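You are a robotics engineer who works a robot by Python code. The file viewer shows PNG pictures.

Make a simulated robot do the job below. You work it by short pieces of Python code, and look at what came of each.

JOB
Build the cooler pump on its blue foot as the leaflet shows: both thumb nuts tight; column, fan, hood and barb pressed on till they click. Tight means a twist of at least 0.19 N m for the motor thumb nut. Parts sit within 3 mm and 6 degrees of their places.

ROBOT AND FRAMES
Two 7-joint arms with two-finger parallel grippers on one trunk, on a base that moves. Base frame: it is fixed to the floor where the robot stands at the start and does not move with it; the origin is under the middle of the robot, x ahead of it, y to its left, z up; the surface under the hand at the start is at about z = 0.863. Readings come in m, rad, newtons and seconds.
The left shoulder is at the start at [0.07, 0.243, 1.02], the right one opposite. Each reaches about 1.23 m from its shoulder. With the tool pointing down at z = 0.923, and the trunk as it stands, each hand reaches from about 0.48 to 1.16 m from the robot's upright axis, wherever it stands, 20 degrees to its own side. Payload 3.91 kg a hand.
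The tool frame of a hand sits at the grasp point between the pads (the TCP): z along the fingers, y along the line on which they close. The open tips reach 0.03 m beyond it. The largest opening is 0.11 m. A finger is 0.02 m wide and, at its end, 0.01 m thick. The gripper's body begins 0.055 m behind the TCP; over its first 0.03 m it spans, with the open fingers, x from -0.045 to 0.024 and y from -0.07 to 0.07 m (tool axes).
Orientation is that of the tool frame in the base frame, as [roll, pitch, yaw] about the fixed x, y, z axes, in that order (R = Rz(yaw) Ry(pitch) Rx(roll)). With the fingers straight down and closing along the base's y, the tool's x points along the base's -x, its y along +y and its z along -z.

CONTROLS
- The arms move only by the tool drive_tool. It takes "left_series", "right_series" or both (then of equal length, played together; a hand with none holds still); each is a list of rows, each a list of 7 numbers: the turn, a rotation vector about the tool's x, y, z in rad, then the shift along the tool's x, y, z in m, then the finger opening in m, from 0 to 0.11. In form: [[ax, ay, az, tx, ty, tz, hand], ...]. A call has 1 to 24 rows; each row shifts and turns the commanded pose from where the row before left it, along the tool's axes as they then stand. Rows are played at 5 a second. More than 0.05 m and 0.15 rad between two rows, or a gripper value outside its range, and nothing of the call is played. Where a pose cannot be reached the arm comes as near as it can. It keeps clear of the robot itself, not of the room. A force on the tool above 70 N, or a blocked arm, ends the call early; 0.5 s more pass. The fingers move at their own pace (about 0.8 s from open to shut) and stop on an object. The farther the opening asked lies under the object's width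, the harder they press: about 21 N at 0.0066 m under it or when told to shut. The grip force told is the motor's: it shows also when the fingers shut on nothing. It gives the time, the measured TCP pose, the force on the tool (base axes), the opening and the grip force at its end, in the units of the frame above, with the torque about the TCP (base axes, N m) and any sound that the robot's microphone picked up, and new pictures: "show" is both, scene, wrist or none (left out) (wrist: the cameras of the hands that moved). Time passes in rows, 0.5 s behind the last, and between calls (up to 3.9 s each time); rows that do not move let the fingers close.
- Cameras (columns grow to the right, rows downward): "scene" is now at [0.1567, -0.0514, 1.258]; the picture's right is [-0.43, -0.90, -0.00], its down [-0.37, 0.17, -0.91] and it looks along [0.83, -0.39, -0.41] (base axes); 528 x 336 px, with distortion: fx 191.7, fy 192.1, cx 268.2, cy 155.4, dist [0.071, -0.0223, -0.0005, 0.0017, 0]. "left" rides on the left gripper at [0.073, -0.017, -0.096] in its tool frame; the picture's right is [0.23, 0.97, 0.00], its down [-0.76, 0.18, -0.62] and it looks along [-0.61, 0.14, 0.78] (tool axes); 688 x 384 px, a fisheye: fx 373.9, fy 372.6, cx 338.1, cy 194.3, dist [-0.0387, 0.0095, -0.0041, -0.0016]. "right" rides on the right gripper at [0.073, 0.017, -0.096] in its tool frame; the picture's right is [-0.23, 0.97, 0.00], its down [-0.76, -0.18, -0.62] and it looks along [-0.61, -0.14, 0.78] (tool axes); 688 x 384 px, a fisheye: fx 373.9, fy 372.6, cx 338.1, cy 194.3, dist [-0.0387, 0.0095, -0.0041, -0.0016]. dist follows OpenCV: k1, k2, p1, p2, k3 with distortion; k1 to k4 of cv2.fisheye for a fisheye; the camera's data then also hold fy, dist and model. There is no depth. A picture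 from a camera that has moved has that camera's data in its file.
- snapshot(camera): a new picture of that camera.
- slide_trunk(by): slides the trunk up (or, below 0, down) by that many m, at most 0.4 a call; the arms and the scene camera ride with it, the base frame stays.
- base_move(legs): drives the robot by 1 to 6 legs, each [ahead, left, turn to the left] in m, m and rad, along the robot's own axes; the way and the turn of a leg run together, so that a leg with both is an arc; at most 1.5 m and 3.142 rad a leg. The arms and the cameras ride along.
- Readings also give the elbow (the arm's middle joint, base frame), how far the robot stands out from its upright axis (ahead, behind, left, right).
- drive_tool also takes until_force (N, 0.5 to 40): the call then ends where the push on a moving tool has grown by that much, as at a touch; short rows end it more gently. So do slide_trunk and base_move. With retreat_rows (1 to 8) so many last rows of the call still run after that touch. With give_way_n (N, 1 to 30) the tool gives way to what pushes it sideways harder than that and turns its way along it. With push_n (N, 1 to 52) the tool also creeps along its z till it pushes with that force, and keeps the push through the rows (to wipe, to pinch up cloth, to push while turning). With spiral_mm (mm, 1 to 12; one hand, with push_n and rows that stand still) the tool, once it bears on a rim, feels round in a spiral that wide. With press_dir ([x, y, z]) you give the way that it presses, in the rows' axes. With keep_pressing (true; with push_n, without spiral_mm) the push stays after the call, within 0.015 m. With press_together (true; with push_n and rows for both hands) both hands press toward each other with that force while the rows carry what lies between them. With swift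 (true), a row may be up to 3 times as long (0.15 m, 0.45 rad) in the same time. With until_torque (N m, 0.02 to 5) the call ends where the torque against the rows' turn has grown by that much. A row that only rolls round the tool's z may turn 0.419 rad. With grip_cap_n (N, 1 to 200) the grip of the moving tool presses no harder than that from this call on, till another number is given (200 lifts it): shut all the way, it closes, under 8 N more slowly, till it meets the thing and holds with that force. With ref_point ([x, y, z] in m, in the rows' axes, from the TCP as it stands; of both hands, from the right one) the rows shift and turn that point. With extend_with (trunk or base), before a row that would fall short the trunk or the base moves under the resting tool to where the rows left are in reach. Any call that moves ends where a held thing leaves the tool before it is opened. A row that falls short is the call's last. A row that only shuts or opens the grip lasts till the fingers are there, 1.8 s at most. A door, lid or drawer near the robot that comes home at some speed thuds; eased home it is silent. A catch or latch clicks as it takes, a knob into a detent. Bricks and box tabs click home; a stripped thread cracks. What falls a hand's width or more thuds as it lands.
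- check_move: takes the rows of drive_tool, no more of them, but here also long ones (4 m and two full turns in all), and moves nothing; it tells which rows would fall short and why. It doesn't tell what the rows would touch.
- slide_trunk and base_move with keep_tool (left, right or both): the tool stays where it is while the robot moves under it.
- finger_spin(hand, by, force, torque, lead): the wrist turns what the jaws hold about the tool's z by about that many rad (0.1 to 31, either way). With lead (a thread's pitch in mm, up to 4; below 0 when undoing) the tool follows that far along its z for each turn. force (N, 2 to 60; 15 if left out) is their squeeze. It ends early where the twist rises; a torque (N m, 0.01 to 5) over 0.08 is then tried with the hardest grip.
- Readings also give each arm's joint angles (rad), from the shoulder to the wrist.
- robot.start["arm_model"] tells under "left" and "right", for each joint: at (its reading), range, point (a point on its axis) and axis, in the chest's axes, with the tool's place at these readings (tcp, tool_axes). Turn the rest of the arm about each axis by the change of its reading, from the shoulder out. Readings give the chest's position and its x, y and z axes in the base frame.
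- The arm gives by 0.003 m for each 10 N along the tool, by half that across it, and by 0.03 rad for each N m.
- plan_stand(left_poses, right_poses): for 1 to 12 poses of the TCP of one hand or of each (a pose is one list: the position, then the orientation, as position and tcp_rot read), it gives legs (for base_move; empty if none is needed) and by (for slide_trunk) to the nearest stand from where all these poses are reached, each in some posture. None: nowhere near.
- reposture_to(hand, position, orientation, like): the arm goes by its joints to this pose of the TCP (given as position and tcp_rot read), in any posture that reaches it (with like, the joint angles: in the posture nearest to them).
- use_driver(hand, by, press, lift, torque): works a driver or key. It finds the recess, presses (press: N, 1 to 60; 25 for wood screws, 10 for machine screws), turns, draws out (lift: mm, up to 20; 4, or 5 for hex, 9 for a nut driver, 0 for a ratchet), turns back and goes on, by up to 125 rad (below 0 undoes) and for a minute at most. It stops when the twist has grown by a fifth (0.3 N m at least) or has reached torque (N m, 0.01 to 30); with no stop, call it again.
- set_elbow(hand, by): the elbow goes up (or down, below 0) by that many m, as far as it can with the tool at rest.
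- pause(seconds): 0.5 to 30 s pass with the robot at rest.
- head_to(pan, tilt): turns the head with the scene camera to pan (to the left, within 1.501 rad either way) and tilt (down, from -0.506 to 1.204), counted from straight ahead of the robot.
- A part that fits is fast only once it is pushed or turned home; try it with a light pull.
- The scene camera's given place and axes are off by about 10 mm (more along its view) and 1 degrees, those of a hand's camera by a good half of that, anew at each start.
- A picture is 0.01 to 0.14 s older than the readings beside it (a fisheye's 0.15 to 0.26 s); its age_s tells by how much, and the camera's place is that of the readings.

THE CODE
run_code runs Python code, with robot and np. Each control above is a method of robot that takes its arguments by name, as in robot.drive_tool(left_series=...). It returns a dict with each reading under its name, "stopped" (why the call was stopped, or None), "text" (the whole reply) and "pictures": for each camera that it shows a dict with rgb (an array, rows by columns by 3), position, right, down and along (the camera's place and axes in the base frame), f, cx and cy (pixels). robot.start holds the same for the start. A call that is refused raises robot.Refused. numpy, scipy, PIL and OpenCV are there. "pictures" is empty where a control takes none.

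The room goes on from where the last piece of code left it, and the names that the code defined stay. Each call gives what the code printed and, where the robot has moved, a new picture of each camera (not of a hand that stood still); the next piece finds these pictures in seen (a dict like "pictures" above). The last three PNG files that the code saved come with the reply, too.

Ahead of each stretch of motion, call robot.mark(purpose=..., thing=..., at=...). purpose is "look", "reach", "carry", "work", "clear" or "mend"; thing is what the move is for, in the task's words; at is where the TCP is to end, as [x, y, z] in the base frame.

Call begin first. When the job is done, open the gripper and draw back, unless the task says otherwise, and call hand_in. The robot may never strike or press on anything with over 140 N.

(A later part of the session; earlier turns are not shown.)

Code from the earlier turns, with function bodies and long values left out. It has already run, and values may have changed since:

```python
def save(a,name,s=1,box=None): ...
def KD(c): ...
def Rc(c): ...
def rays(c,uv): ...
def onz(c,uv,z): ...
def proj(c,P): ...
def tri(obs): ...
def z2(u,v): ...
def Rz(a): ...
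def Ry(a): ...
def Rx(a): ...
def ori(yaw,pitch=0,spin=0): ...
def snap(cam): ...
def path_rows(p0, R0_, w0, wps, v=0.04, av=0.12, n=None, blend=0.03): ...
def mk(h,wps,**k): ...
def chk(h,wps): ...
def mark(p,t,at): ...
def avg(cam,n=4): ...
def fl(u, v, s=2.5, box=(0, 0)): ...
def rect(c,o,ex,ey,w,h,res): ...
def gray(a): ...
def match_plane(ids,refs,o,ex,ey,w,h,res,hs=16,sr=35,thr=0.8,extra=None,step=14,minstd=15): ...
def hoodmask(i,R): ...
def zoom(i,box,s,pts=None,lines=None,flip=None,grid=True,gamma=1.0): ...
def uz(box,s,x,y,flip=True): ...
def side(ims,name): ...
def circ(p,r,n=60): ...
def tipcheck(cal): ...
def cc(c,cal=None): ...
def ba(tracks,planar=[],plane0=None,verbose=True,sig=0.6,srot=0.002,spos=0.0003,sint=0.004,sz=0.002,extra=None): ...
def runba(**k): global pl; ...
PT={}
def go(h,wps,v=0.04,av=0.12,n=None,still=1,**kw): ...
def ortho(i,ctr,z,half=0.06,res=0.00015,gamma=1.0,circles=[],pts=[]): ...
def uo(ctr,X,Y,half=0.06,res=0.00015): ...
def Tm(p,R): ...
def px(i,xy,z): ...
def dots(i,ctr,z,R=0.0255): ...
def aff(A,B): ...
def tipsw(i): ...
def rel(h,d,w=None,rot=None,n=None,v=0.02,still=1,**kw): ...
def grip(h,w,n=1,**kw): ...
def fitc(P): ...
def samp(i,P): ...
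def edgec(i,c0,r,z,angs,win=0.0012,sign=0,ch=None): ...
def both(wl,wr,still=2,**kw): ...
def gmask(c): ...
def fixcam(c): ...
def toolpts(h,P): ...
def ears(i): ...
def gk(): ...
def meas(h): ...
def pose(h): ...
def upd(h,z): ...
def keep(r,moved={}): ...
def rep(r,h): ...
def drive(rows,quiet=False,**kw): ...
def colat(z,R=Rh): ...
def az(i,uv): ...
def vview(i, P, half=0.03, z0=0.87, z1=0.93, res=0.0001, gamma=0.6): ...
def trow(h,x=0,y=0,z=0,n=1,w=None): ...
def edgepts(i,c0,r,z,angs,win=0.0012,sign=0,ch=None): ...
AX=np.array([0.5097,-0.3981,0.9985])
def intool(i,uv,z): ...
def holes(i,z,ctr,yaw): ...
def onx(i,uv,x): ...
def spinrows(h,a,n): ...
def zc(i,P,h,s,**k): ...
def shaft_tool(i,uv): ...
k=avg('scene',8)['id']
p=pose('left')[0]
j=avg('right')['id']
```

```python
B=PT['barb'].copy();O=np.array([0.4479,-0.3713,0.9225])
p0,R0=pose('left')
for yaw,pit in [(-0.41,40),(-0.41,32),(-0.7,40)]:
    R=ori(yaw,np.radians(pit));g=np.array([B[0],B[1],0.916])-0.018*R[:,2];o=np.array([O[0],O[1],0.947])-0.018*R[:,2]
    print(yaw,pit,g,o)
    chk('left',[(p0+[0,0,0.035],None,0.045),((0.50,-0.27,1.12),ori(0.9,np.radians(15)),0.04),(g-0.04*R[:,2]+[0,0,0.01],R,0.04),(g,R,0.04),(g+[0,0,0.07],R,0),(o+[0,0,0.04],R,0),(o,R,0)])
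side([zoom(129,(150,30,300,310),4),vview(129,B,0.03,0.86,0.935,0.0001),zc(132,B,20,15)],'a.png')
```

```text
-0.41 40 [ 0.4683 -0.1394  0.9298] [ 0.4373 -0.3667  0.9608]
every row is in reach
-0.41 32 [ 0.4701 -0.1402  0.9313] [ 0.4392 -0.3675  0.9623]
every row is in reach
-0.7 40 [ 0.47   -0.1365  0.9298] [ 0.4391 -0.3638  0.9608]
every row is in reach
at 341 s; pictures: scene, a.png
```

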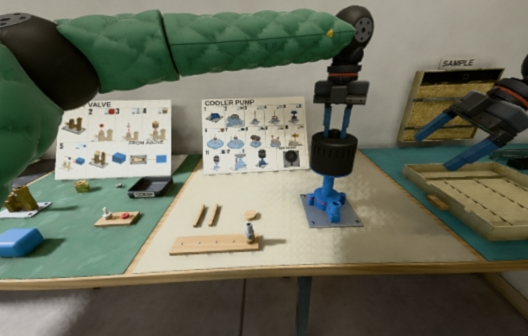

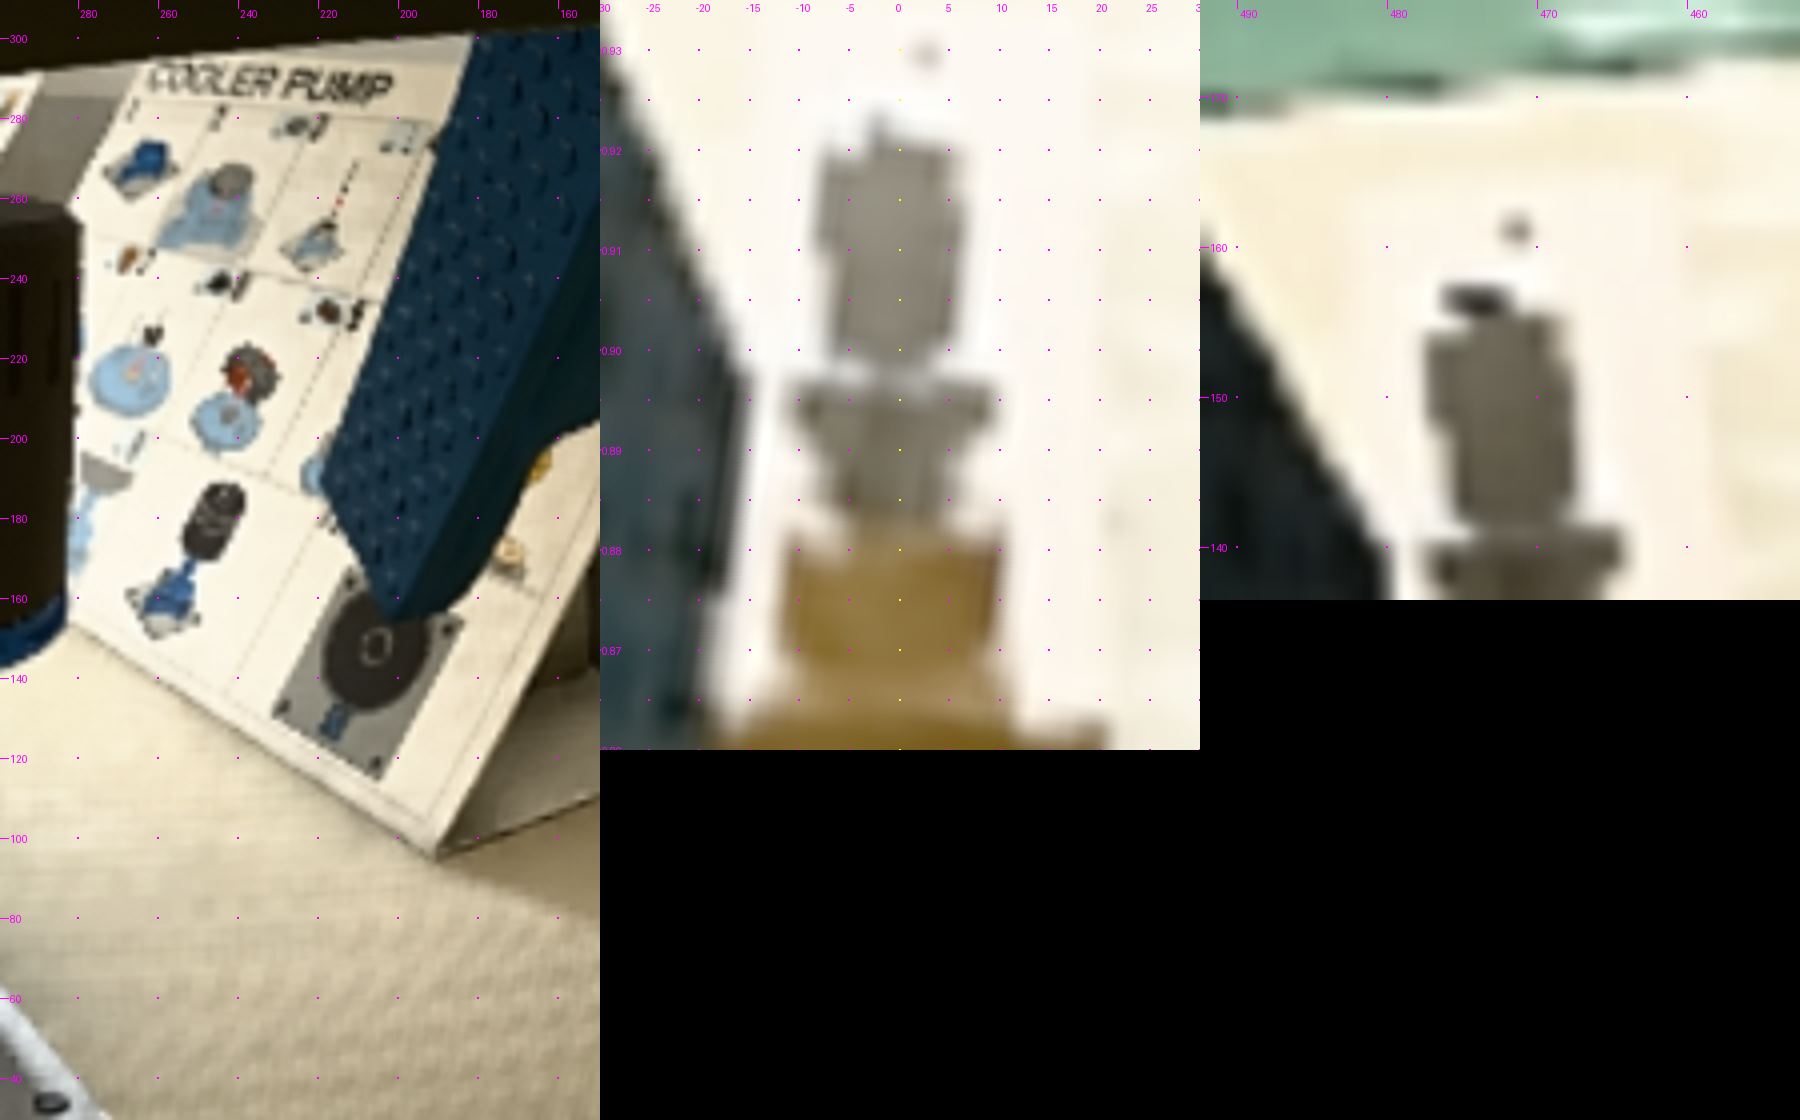

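```python
RB=ori(-0.57,np.radians(36));B=np.array([0.4783,-0.1437,0.922]);g=np.array([B[0],B[1],0.9165])-0.018*RB[:,2]
p0,R0=pose('left')
wps=[(p0+[0,0,0.03],None,0.045),((0.505,-0.35,1.155),ori(1.8,np.radians(4)),0.045),((0.485,-0.22,1.09),ori(0.6,np.radians(20)),0.04),(g-0.04*RB[:,2]+[0,0,0.003],RB,0.036)]
chk('left',wps)
mark('clear','hood',p0+[0,0,0.03])
r=grip('left',0.045)
mark('reach','barb',g)
r=go('left',wps,v=0.03,av=0.14,still=3)
c=avg('left');i=c['id'];j=avg('right')['id'];print(pose('left')[0])
side([zoom(i,(0,0,688,384),1.5),vview(i,B,0.03,0.86,0.935,0.0001)],'a.png')
side([zoom(j,(0,0,688,384),1.5),vview(j,B,0.03,0.86,0.935,0.0001)],'b.png')
```

```text
every row is in reach
t 341.5 stop: None 
  left [ 0.5101 -0.398   1.1101] est [ 0.5099 -0.3978  1.1101] [ 3.14   0.005 -0.862] F [0.1, -1.1, -0.4] T [-0.02, -0.01, -0.02] w 0.0454 g 0.2
    left_mean force: [-1.33, 0.6, -0.55]
    left joints allow a turn about the tool's z of: [3.84, -2.443]
t 348.1 stop: None 
  left [ 0.4509 -0.1281  0.9638] est [ 0.4504 -0.1272  0.9645] [-3.141  0.632  2.574] F [0.7, -0.8, 0.1] T [-0.01, -0.03, 0.02] w 0.0361 g 0.1
    left_mean force: [-0.1, -0.18, -0.18]
    left joints allow a turn about the tool's z of: [1.571, -4.712]
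left pic 133
right pic 134
[ 0.4508 -0.1277  0.9644]
at 348 s; pictures: scene, left, a.png, b.png
```

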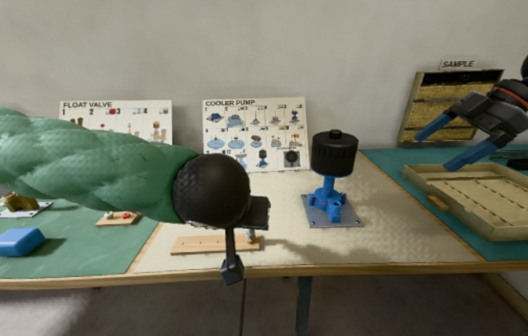

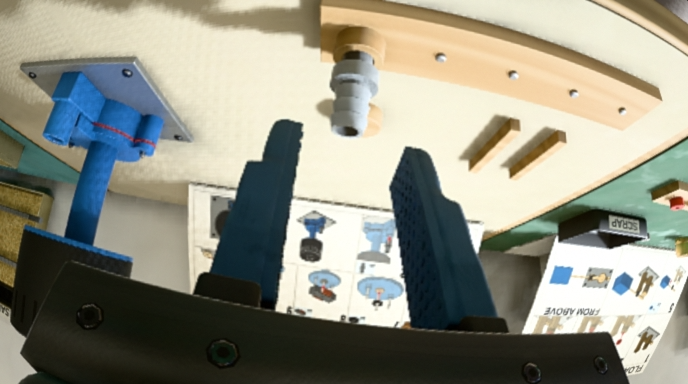

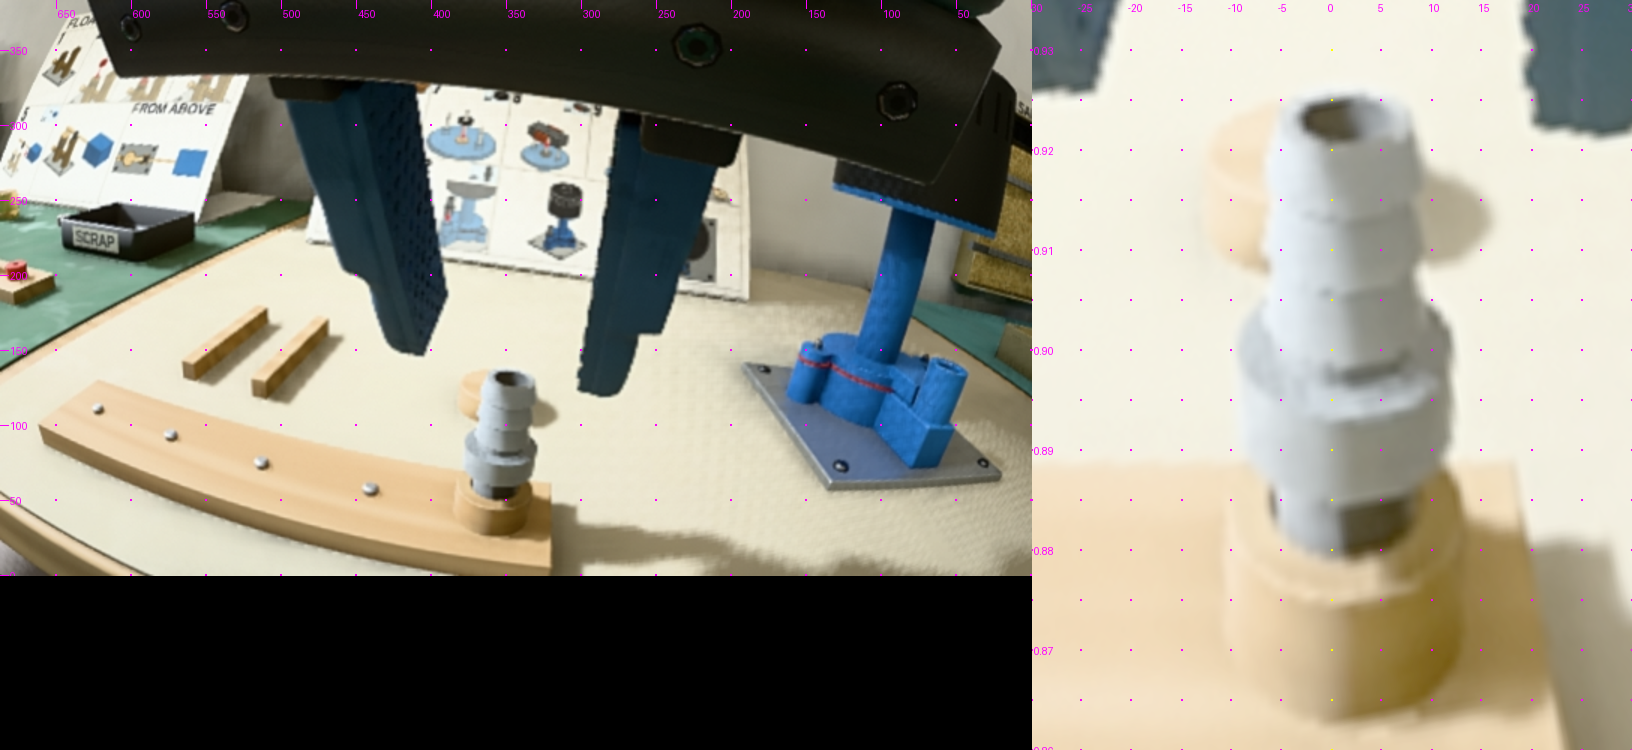

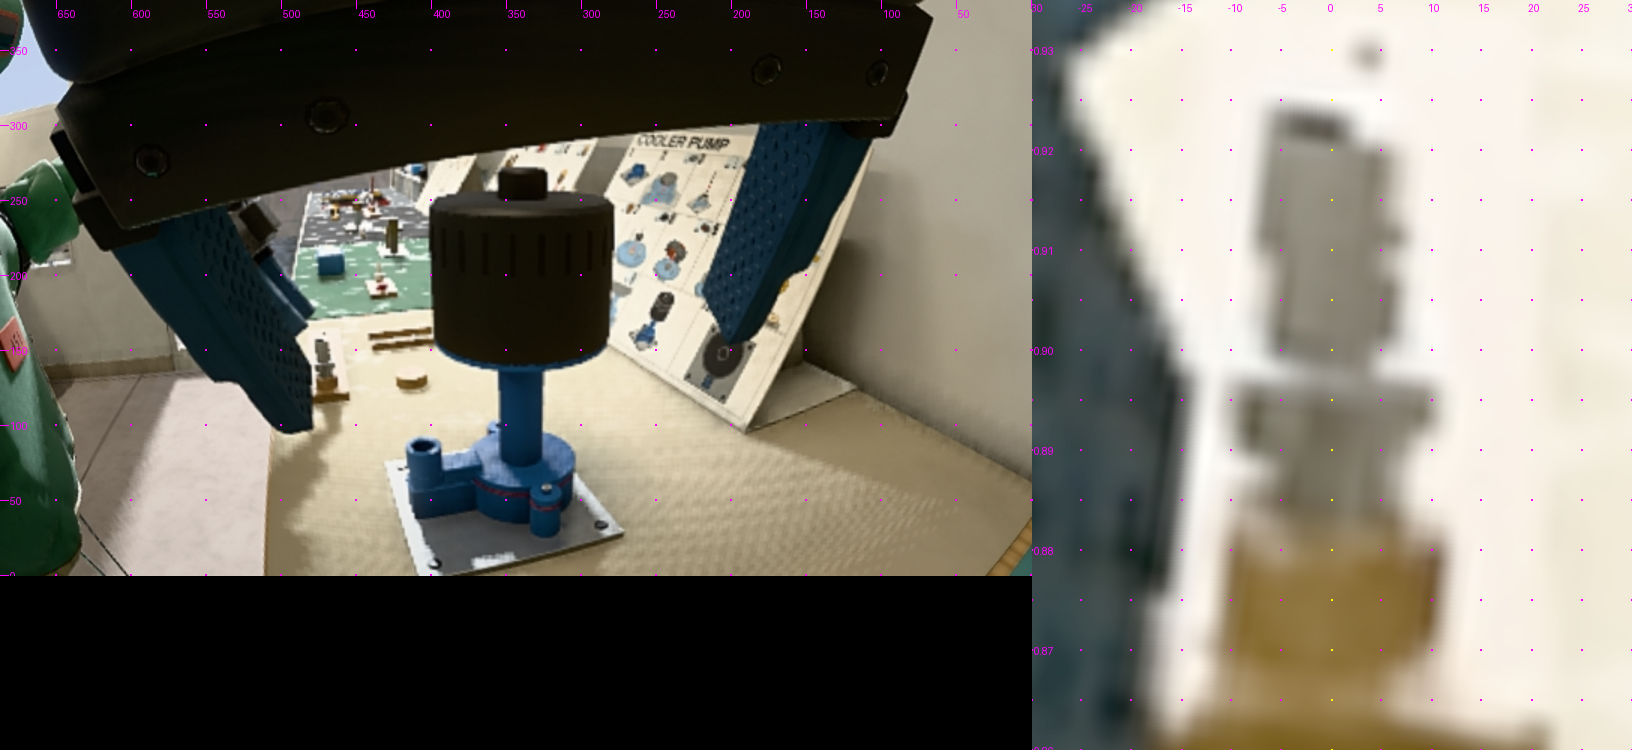

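```python
B=np.array([0.4777,-0.1447,0.9225]);g=np.array([B[0],B[1],0.918])-0.018*RB[:,2]
r=go('left',[(g-0.02*RB[:,2]+[0,0,0.003],RB,0.032),(g,RB,0.028)],v=0.008,still=2)
c=avg('left');i=c['id'];j=avg('right')['id'];print(pose('left')[0],g)
side([zoom(i,(0,0,688,384),1.5),vview(i,B,0.03,0.86,0.935,0.0001)],'a.png')
side([vview(j,B,0.04,0.86,0.955,0.00012)],'b.png')
```

```text
t 350.0 stop: None 
  left [ 0.4689 -0.1395  0.9319] est [ 0.4688 -0.1393  0.9322] [-3.136  0.629  2.577] F [0.1, -0.3, -0.1] T [-0.06, 0.04, -0.01] w 0.0291 g 0.1
    left_mean force: [0.56, 0.4, -0.28]
    left joints allow a turn about the tool's z of: [2.793, -4.887]
left pic 135
right pic 136
[ 0.4686 -0.1391  0.9325] [ 0.4688 -0.139   0.9326]
at 350 s; pictures: scene, left, a.png, b.png
```

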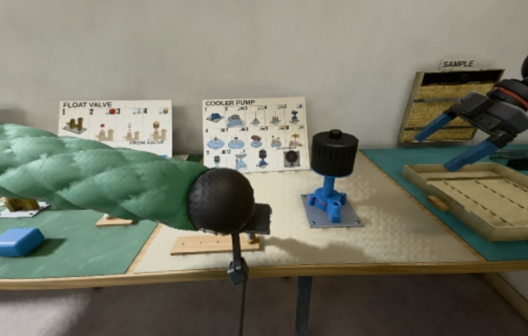

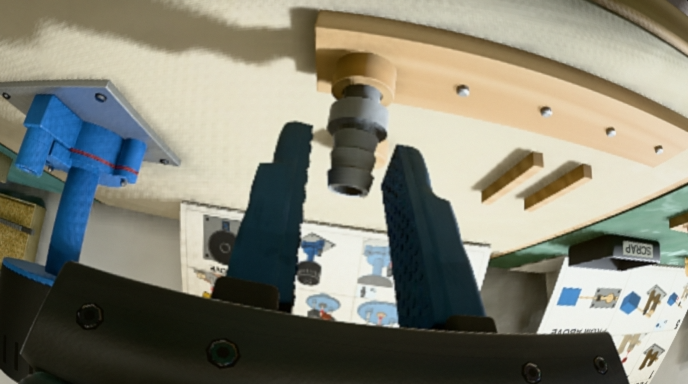

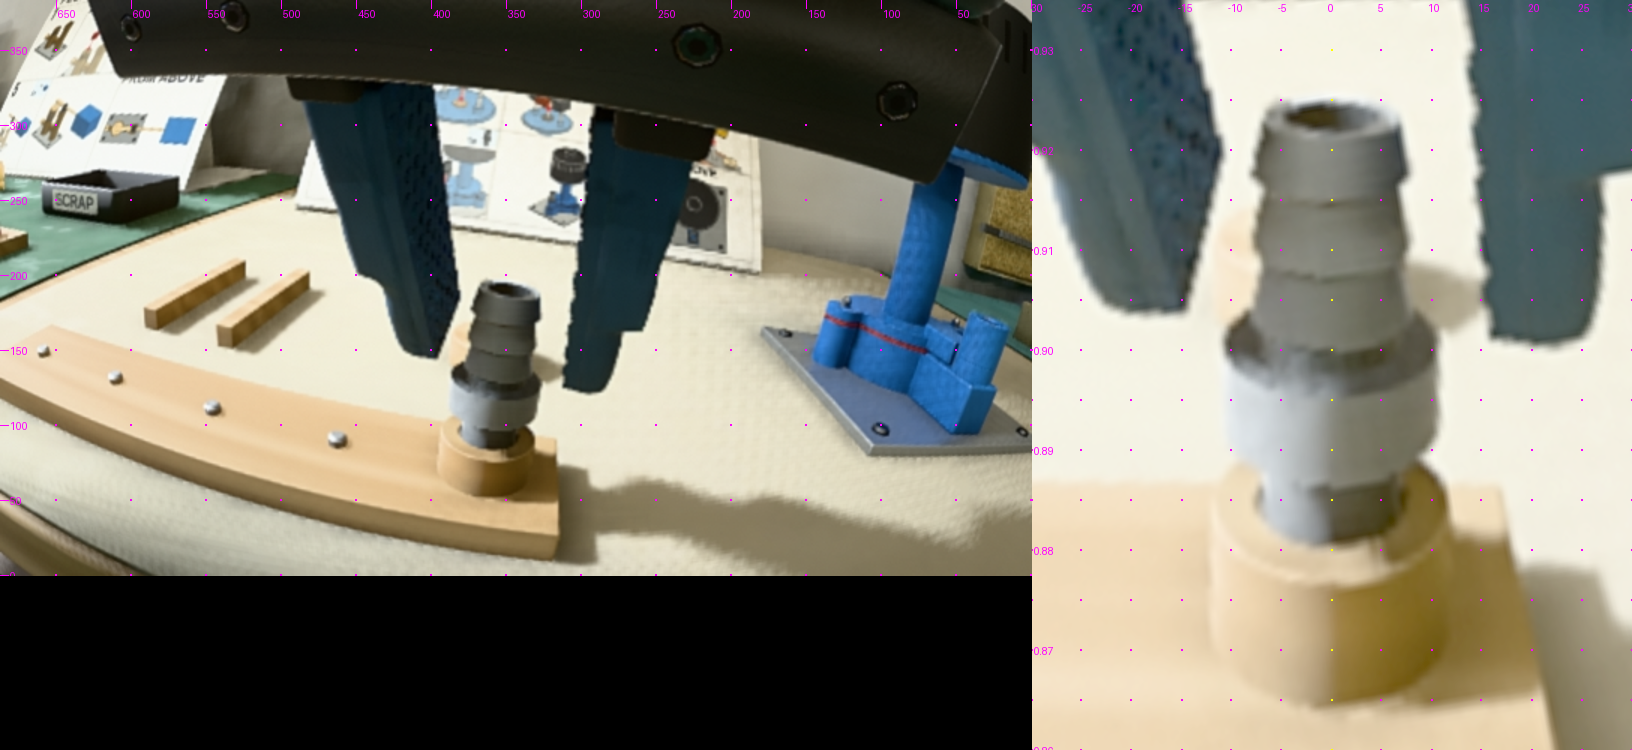

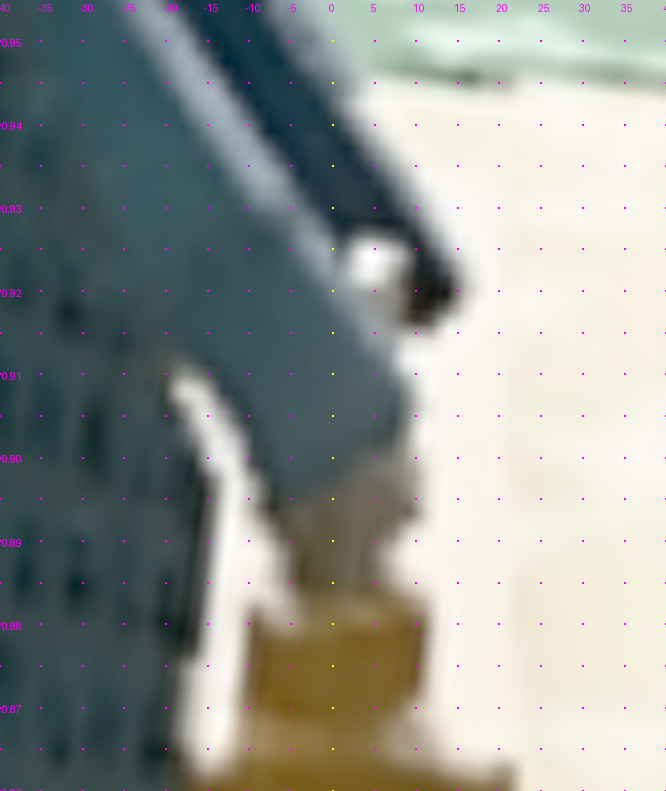

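```python
r=grip('left',0.0,n=2)
i0=avg('left')['id'];pg=pose('left')[0].copy();print(pg)
off=(B-pg)   # barb top relative to the TCP
mark('carry','barb',np.array([O[0],O[1],0.9225+0.030])-off)
r=go('left',[(pg+[0,0,0.012],None,0),(pg+[0,0,0.03],None,0)],v=0.005,still=2,until_force=10)
i=avg('left')['id'];j=avg('right')['id'];p=pose('left')[0];print(p)
side([vview(i0,B,0.03,0.86,0.935,0.0001),vview(i,p+off,0.03,0.89,0.965,0.0001),vview(j,p+off,0.03,0.89,0.965,0.0001)],'a.png')
```

```text
t 351.0 stop: None 
  left [ 0.4699 -0.1384  0.9327] est [ 0.469  -0.1388  0.9326] [-3.136  0.627  2.576] F [0.6, -0.7, -0.3] T [0.0, -0.02, -0.02] w 0.0138 g 20.5
    left_mean force: [0.23, 0.25, 0.04]
    left joints allow a turn about the tool's z of: [2.793, -4.887]
left pic 137
[ 0.469  -0.1386  0.9328]
t 353.2 stop: None 
  left [ 0.4695 -0.1372  0.9626] est [ 0.4692 -0.138   0.9627] [-3.136  0.627  2.576] F [0.6, 1.2, 0.3] T [0.0, -0.01, -0.04] w 0.0138 g 21.6
    left_mean force: [0.12, 0.04, -0.24]
    left joints allow a turn about the tool's z of: [1.571, -4.887]
left pic 138
right pic 139
[ 0.4694 -0.1382  0.9625]
at 353 s; pictures: scene, left, a.png
```

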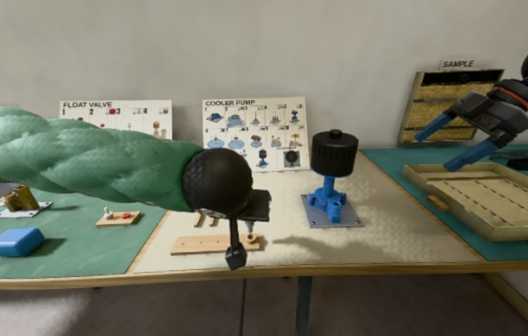

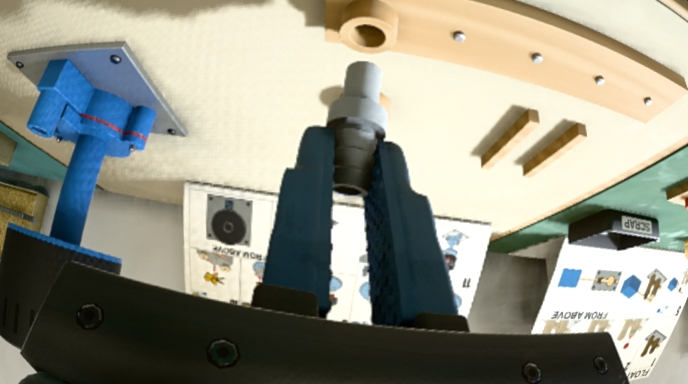

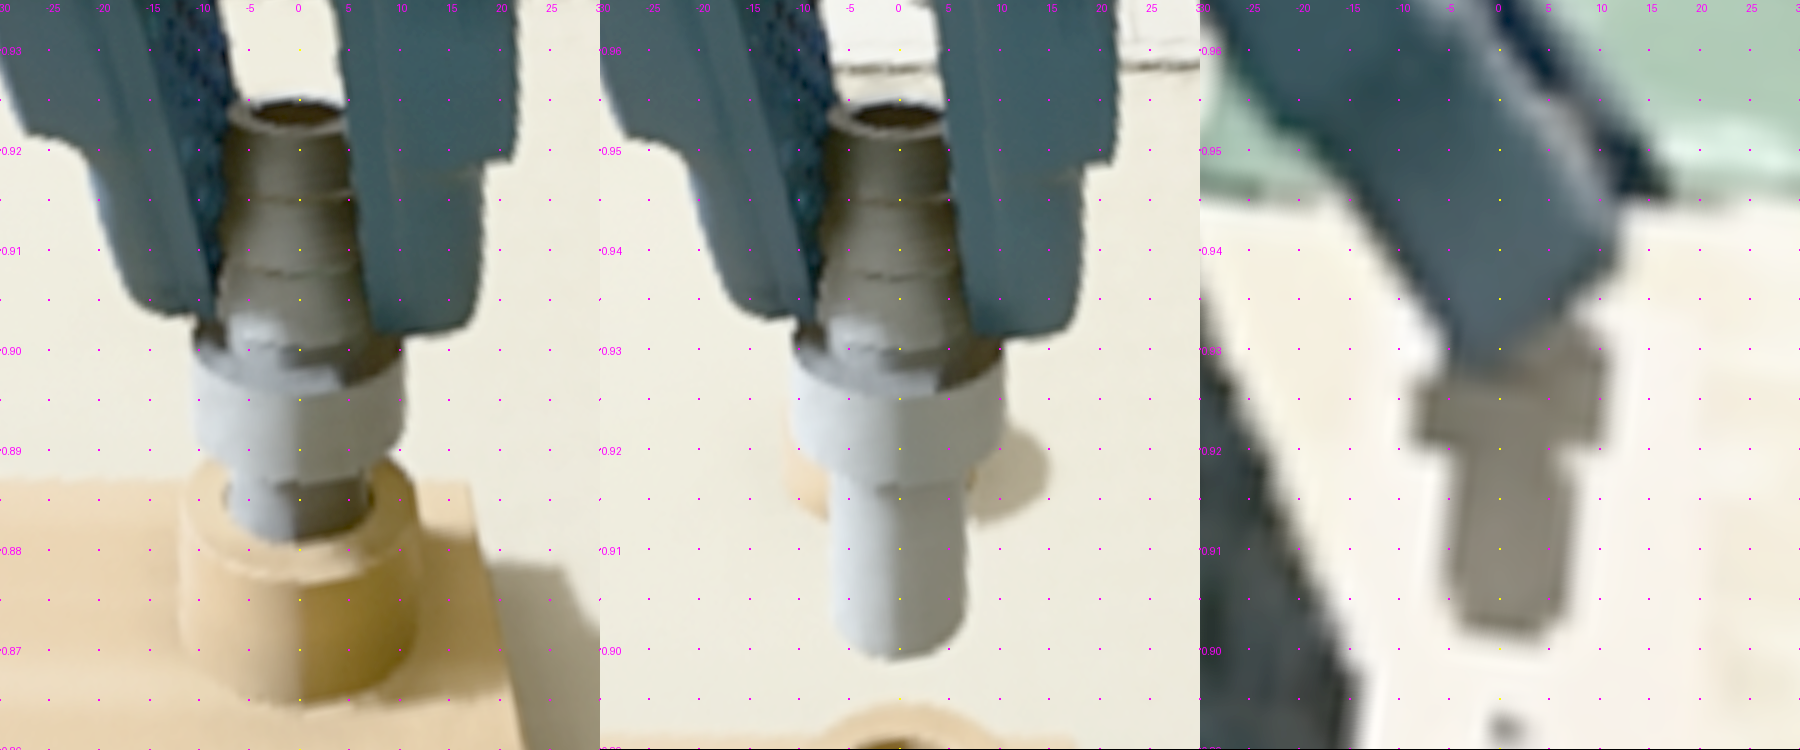

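```python
p=pose('left')[0];t=np.array([O[0],O[1],0.9225+0.0495+0.007])-off
wps=[(p+[-0.002,-0.01,0.02],RB,0),((p+t)/2*[1,1,0]+[-0.004,0,t[2]+0.012],RB,0),(t+[0,0.015,0.008],RB,0),(t,RB,0)]
chk('left',wps)
r=go('left',wps,v=0.018,still=3)
i=avg('left')['id'];j=avg('right')['id'];p=pose('left')[0];print(p,t)
side([vview(i,O,0.03,0.90,0.985,0.0001),vview(j,O,0.03,0.90,0.985,0.0001)],'a.png')
zoom(j,(0,0,688,384),2).save('b.png')
```

```text
every row is in reach
t 357.1 stop: None 
  left [ 0.439  -0.3669  0.9892] est [ 0.4391 -0.3664  0.9892] [-3.14   0.635  2.565] F [0.7, -0.2, 0.0] T [-0.03, 0.02, -0.01] w 0.0138 g 20.7
    left_mean force: [-0.28, -0.37, 0.1]
    left joints allow a turn about the tool's z of: [1.571, -4.712]
left pic 140
right pic 141
[ 0.4386 -0.3667  0.9897] [ 0.4392 -0.3652  0.9893]
at 357 s; pictures: scene, left, a.png, b.png
```

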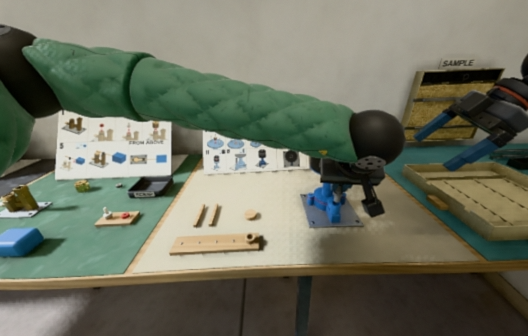

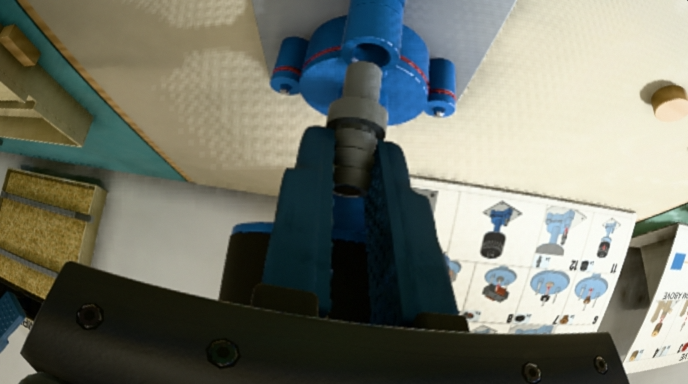

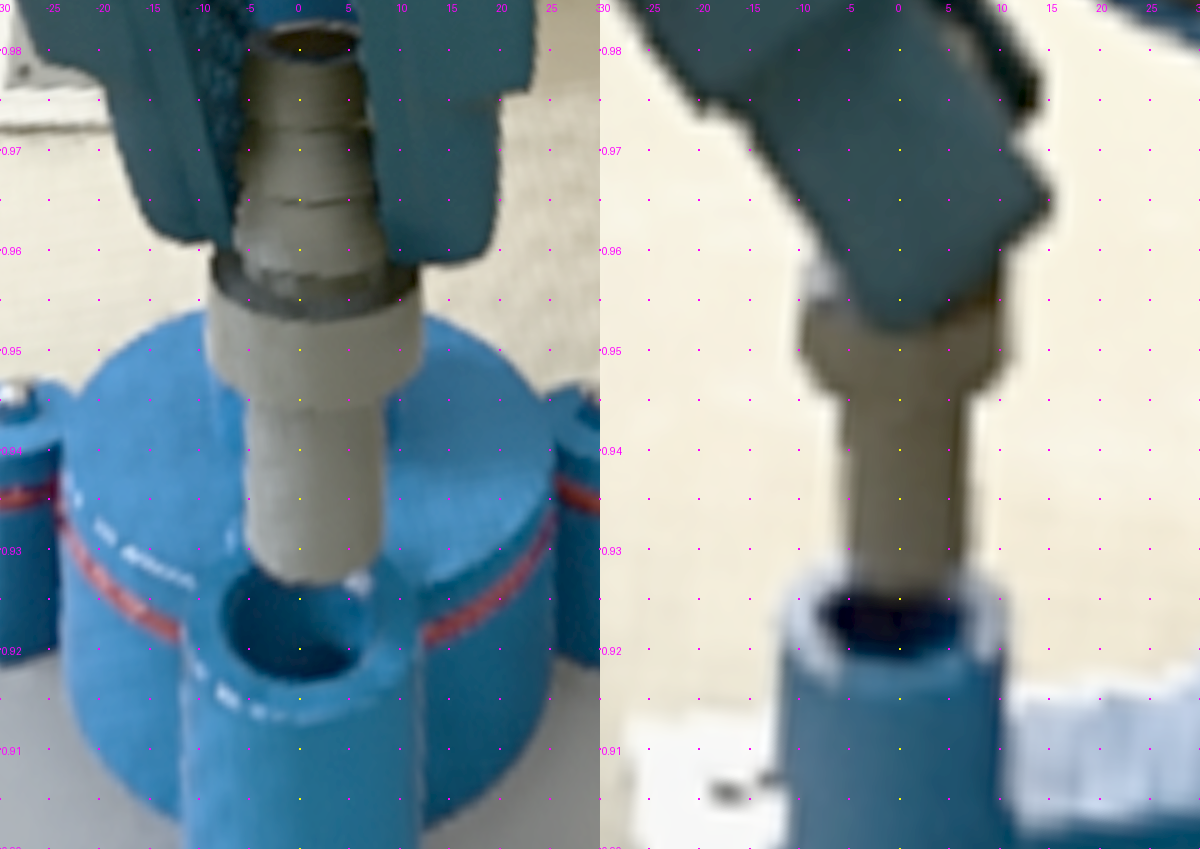

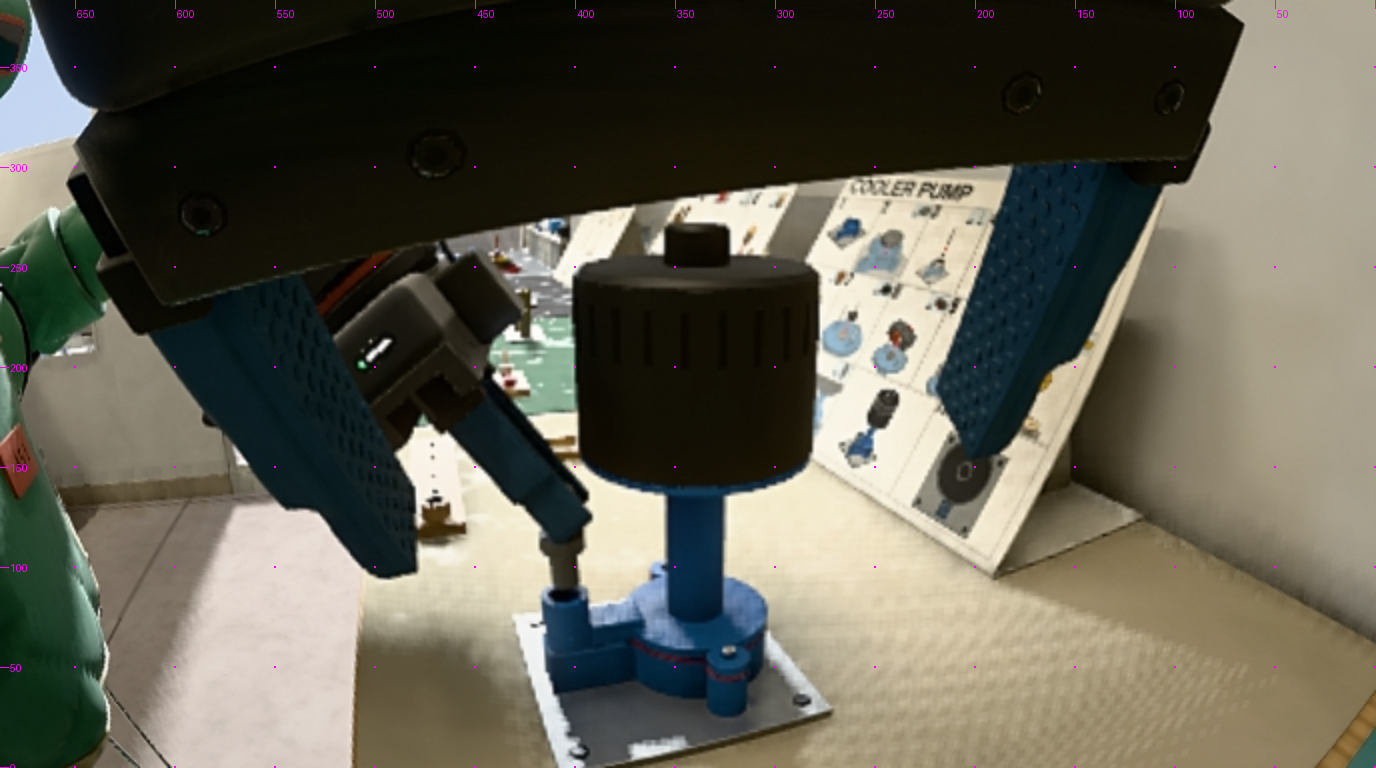

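```python
def exv(i,P):
    d=(np.array(P)-cc(i)['position'])[:2];d/=np.linalg.norm(d);return np.array([d[1],-d[0]])
A=np.array([exv(140,O),exv(141,O)]);dxy=np.linalg.solve(A,[-0.0014,-0.0011]);print(A,dxy)
r=rel('left',[dxy[0],dxy[1],-0.005],n=3,still=3)
i=avg('left')['id'];j=avg('right')['id'];p=pose('left')[0];print(p)
side([vview(i,O,0.02,0.905,0.96,0.00006),vview(j,O,0.02,0.905,0.96,0.00006)],'a.png')
```

```text
[[-0.3858 -0.9226]
 [ 0.8469 -0.5318]] [-0.0003  0.0016]
t 358.4 stop: None 
  left [ 0.4371 -0.3639  0.9833] est [ 0.4379 -0.3646  0.9841] [-3.14   0.635  2.565] F [-1.3, -1.3, 0.4] T [0.0, 0.01, 0.0] w 0.0138 g 21.0
    left_mean force: [-0.23, 0.08, -0.09]
    left joints allow a turn about the tool's z of: [1.571, -4.712]
left pic 142
right pic 143
[ 0.4384 -0.3644  0.9839]
at 358 s; pictures: scene, left, a.png
```

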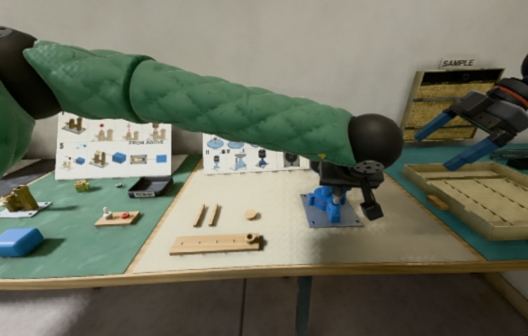

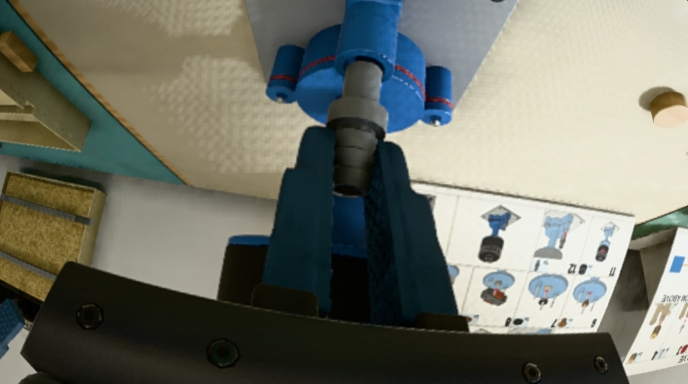

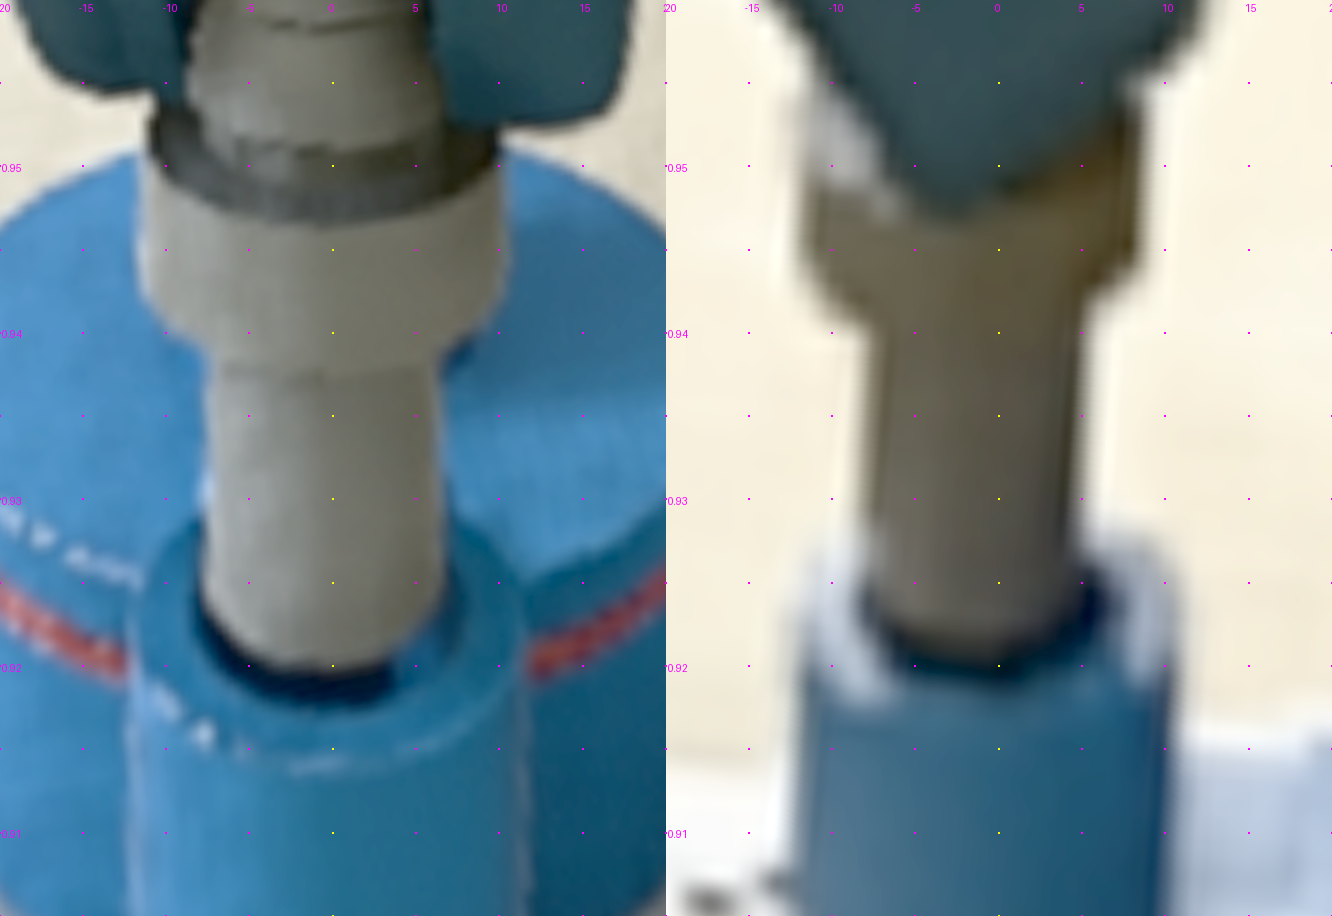

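```python
p=pose('left')[0];dxy=np.linalg.solve(A,[0.00015,0.0008]);d=np.array([*dxy,0])
mark('work','barb',p+d+[0,0,-0.022])
r=go('left',[(p+d+[0,0,-0.0008],None,0),(p+d+[0,0,-0.025],None,0)],v=0.0014,still=2,until_force=7)
i=avg('left')['id'];j=avg('right')['id'];p=pose('left')[0];print(p)
side([vview(i,O,0.02,0.905,0.96,0.00006),vview(j,O,0.02,0.905,0.96,0.00006)],'a.png')
```

```text
t 362.8 stop: stopped in row 19 (left hand): the force on the tool changed by as much as was asked; the commanded pose now lies on the row's line, as far along as the tool got 
  left [ 0.4374 -0.3638  0.9612] est [ 0.4374 -0.3638  0.9613] [-3.134  0.633  2.569] F [-2.5, -3.4, -2.3] T [-0.03, 0.08, -0.03] w 0.0138 g 20.7
    left joints allow a turn about the tool's z of: [1.571, -4.887]
    heard: snap
left pic 144
right pic 145
[ 0.4379 -0.3642  0.9618]
at 363 s; pictures: scene, left, a.png
```

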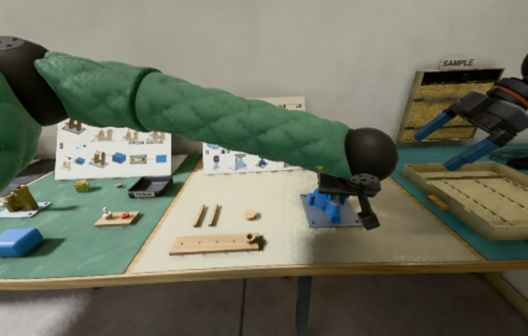

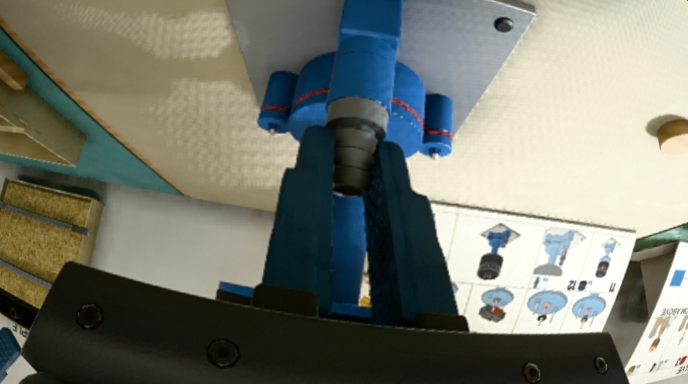

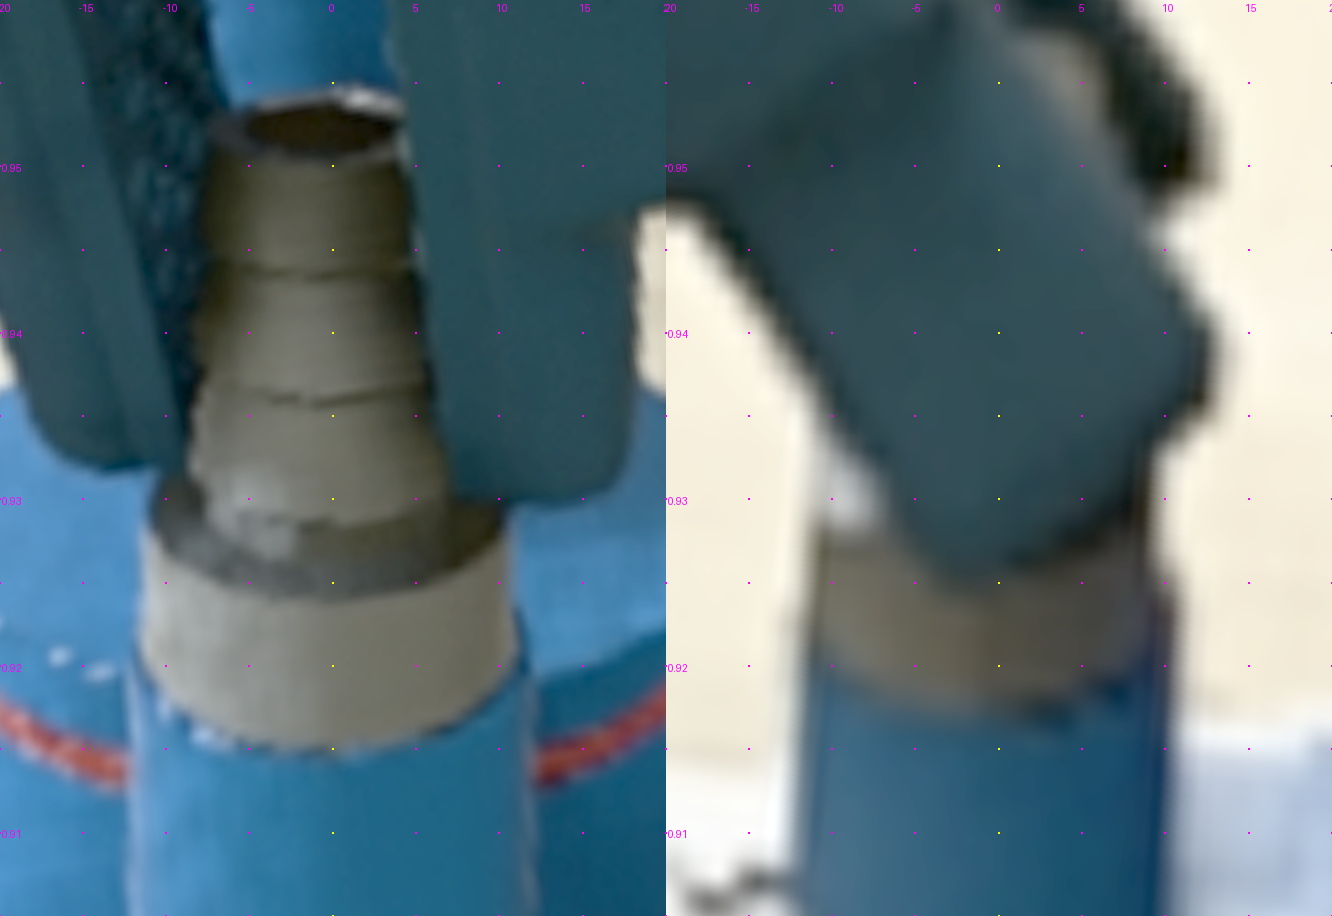

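```python
r=rel('left',[0,0,0.004],n=5,still=2,until_force=4)
i=avg('left')['id'];j=avg('right')['id'];p=pose('left')[0];print(p)
side([vview(i,O,0.02,0.905,0.96,0.00008),vview(j,O,0.02,0.905,0.96,0.00008)],'a.png')
```

```text
t 363.7 stop: stopped in row 2 (left hand): the force on the tool changed by as much as was asked; the commanded pose now lies on the row's line, as far along as the tool got 
  left [ 0.4375 -0.3641  0.9613] est [ 0.4375 -0.3641  0.9613] [-3.137  0.63   2.569] F [-0.6, -2.7, -0.6] T [0.01, 0.01, -0.02] w 0.0138 g 20.8
    left joints allow a turn about the tool's z of: [1.571, -4.887]
left pic 146
right pic 147
[ 0.4379 -0.3645  0.962 ]
at 364 s; pictures: scene, a.png
```

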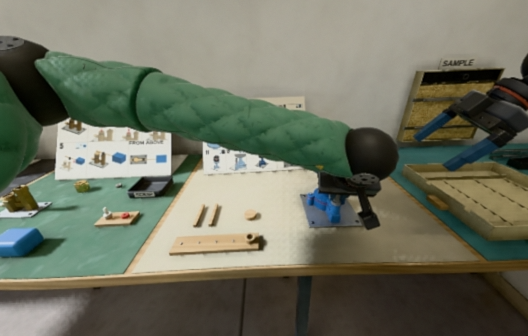

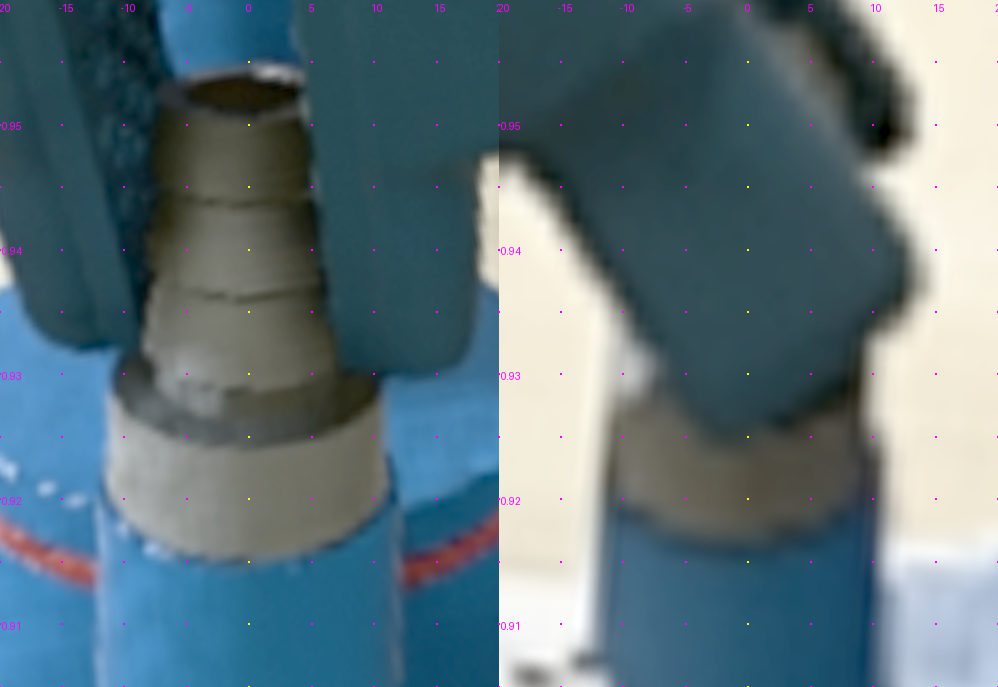

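```python
p=pose('left')[0];e=np.array([0.39,-0.24,1.07])
wps=[(p-0.04*RB[:,2]+[-0.004,0.003,0],None,0.045),(e,None,0.07)]
chk('left',wps)
mark('clear','barb',e)
r=grip('left',0.036)
r=go('left',wps,v=0.02,still=3)
i=avg('left')['id'];j=avg('right')['id'];k=avg('scene')['id']
zoom(i,(0,0,688,384),2).save('a.png');zoom(j,(200,0,520,300),3).save('b.png');zoom(k,(0,60,528,300),3).save('c.png')
```

```text
every row is in reach
t 364.5 stop: None 
  left [ 0.4391 -0.3641  0.963 ] est [ 0.4384 -0.3643  0.9624] [-3.139  0.626  2.571] F [-0.3, -0.1, -0.6] T [-0.01, -0.02, -0.02] w 0.0356 g 0.0
    left_mean force: [-0.69, -1.12, -0.5]
    left joints allow a turn about the tool's z of: [1.571, -4.887]
t 367.4 stop: None 
  left [ 0.3895 -0.2407  1.0718] est [ 0.3896 -0.2405  1.0713] [3.141 0.629 2.569] F [1.0, 0.1, -0.4] T [0.0, 0.01, 0.01] w 0.0697 g 0.1
    left_mean force: [-0.1, 0.17, 0.05]
    left joints allow a turn about the tool's z of: [1.571, -4.538]
left pic 148
right pic 149
scene pic 150
at 367 s; pictures: scene, left, a.png, b.png, c.png
```

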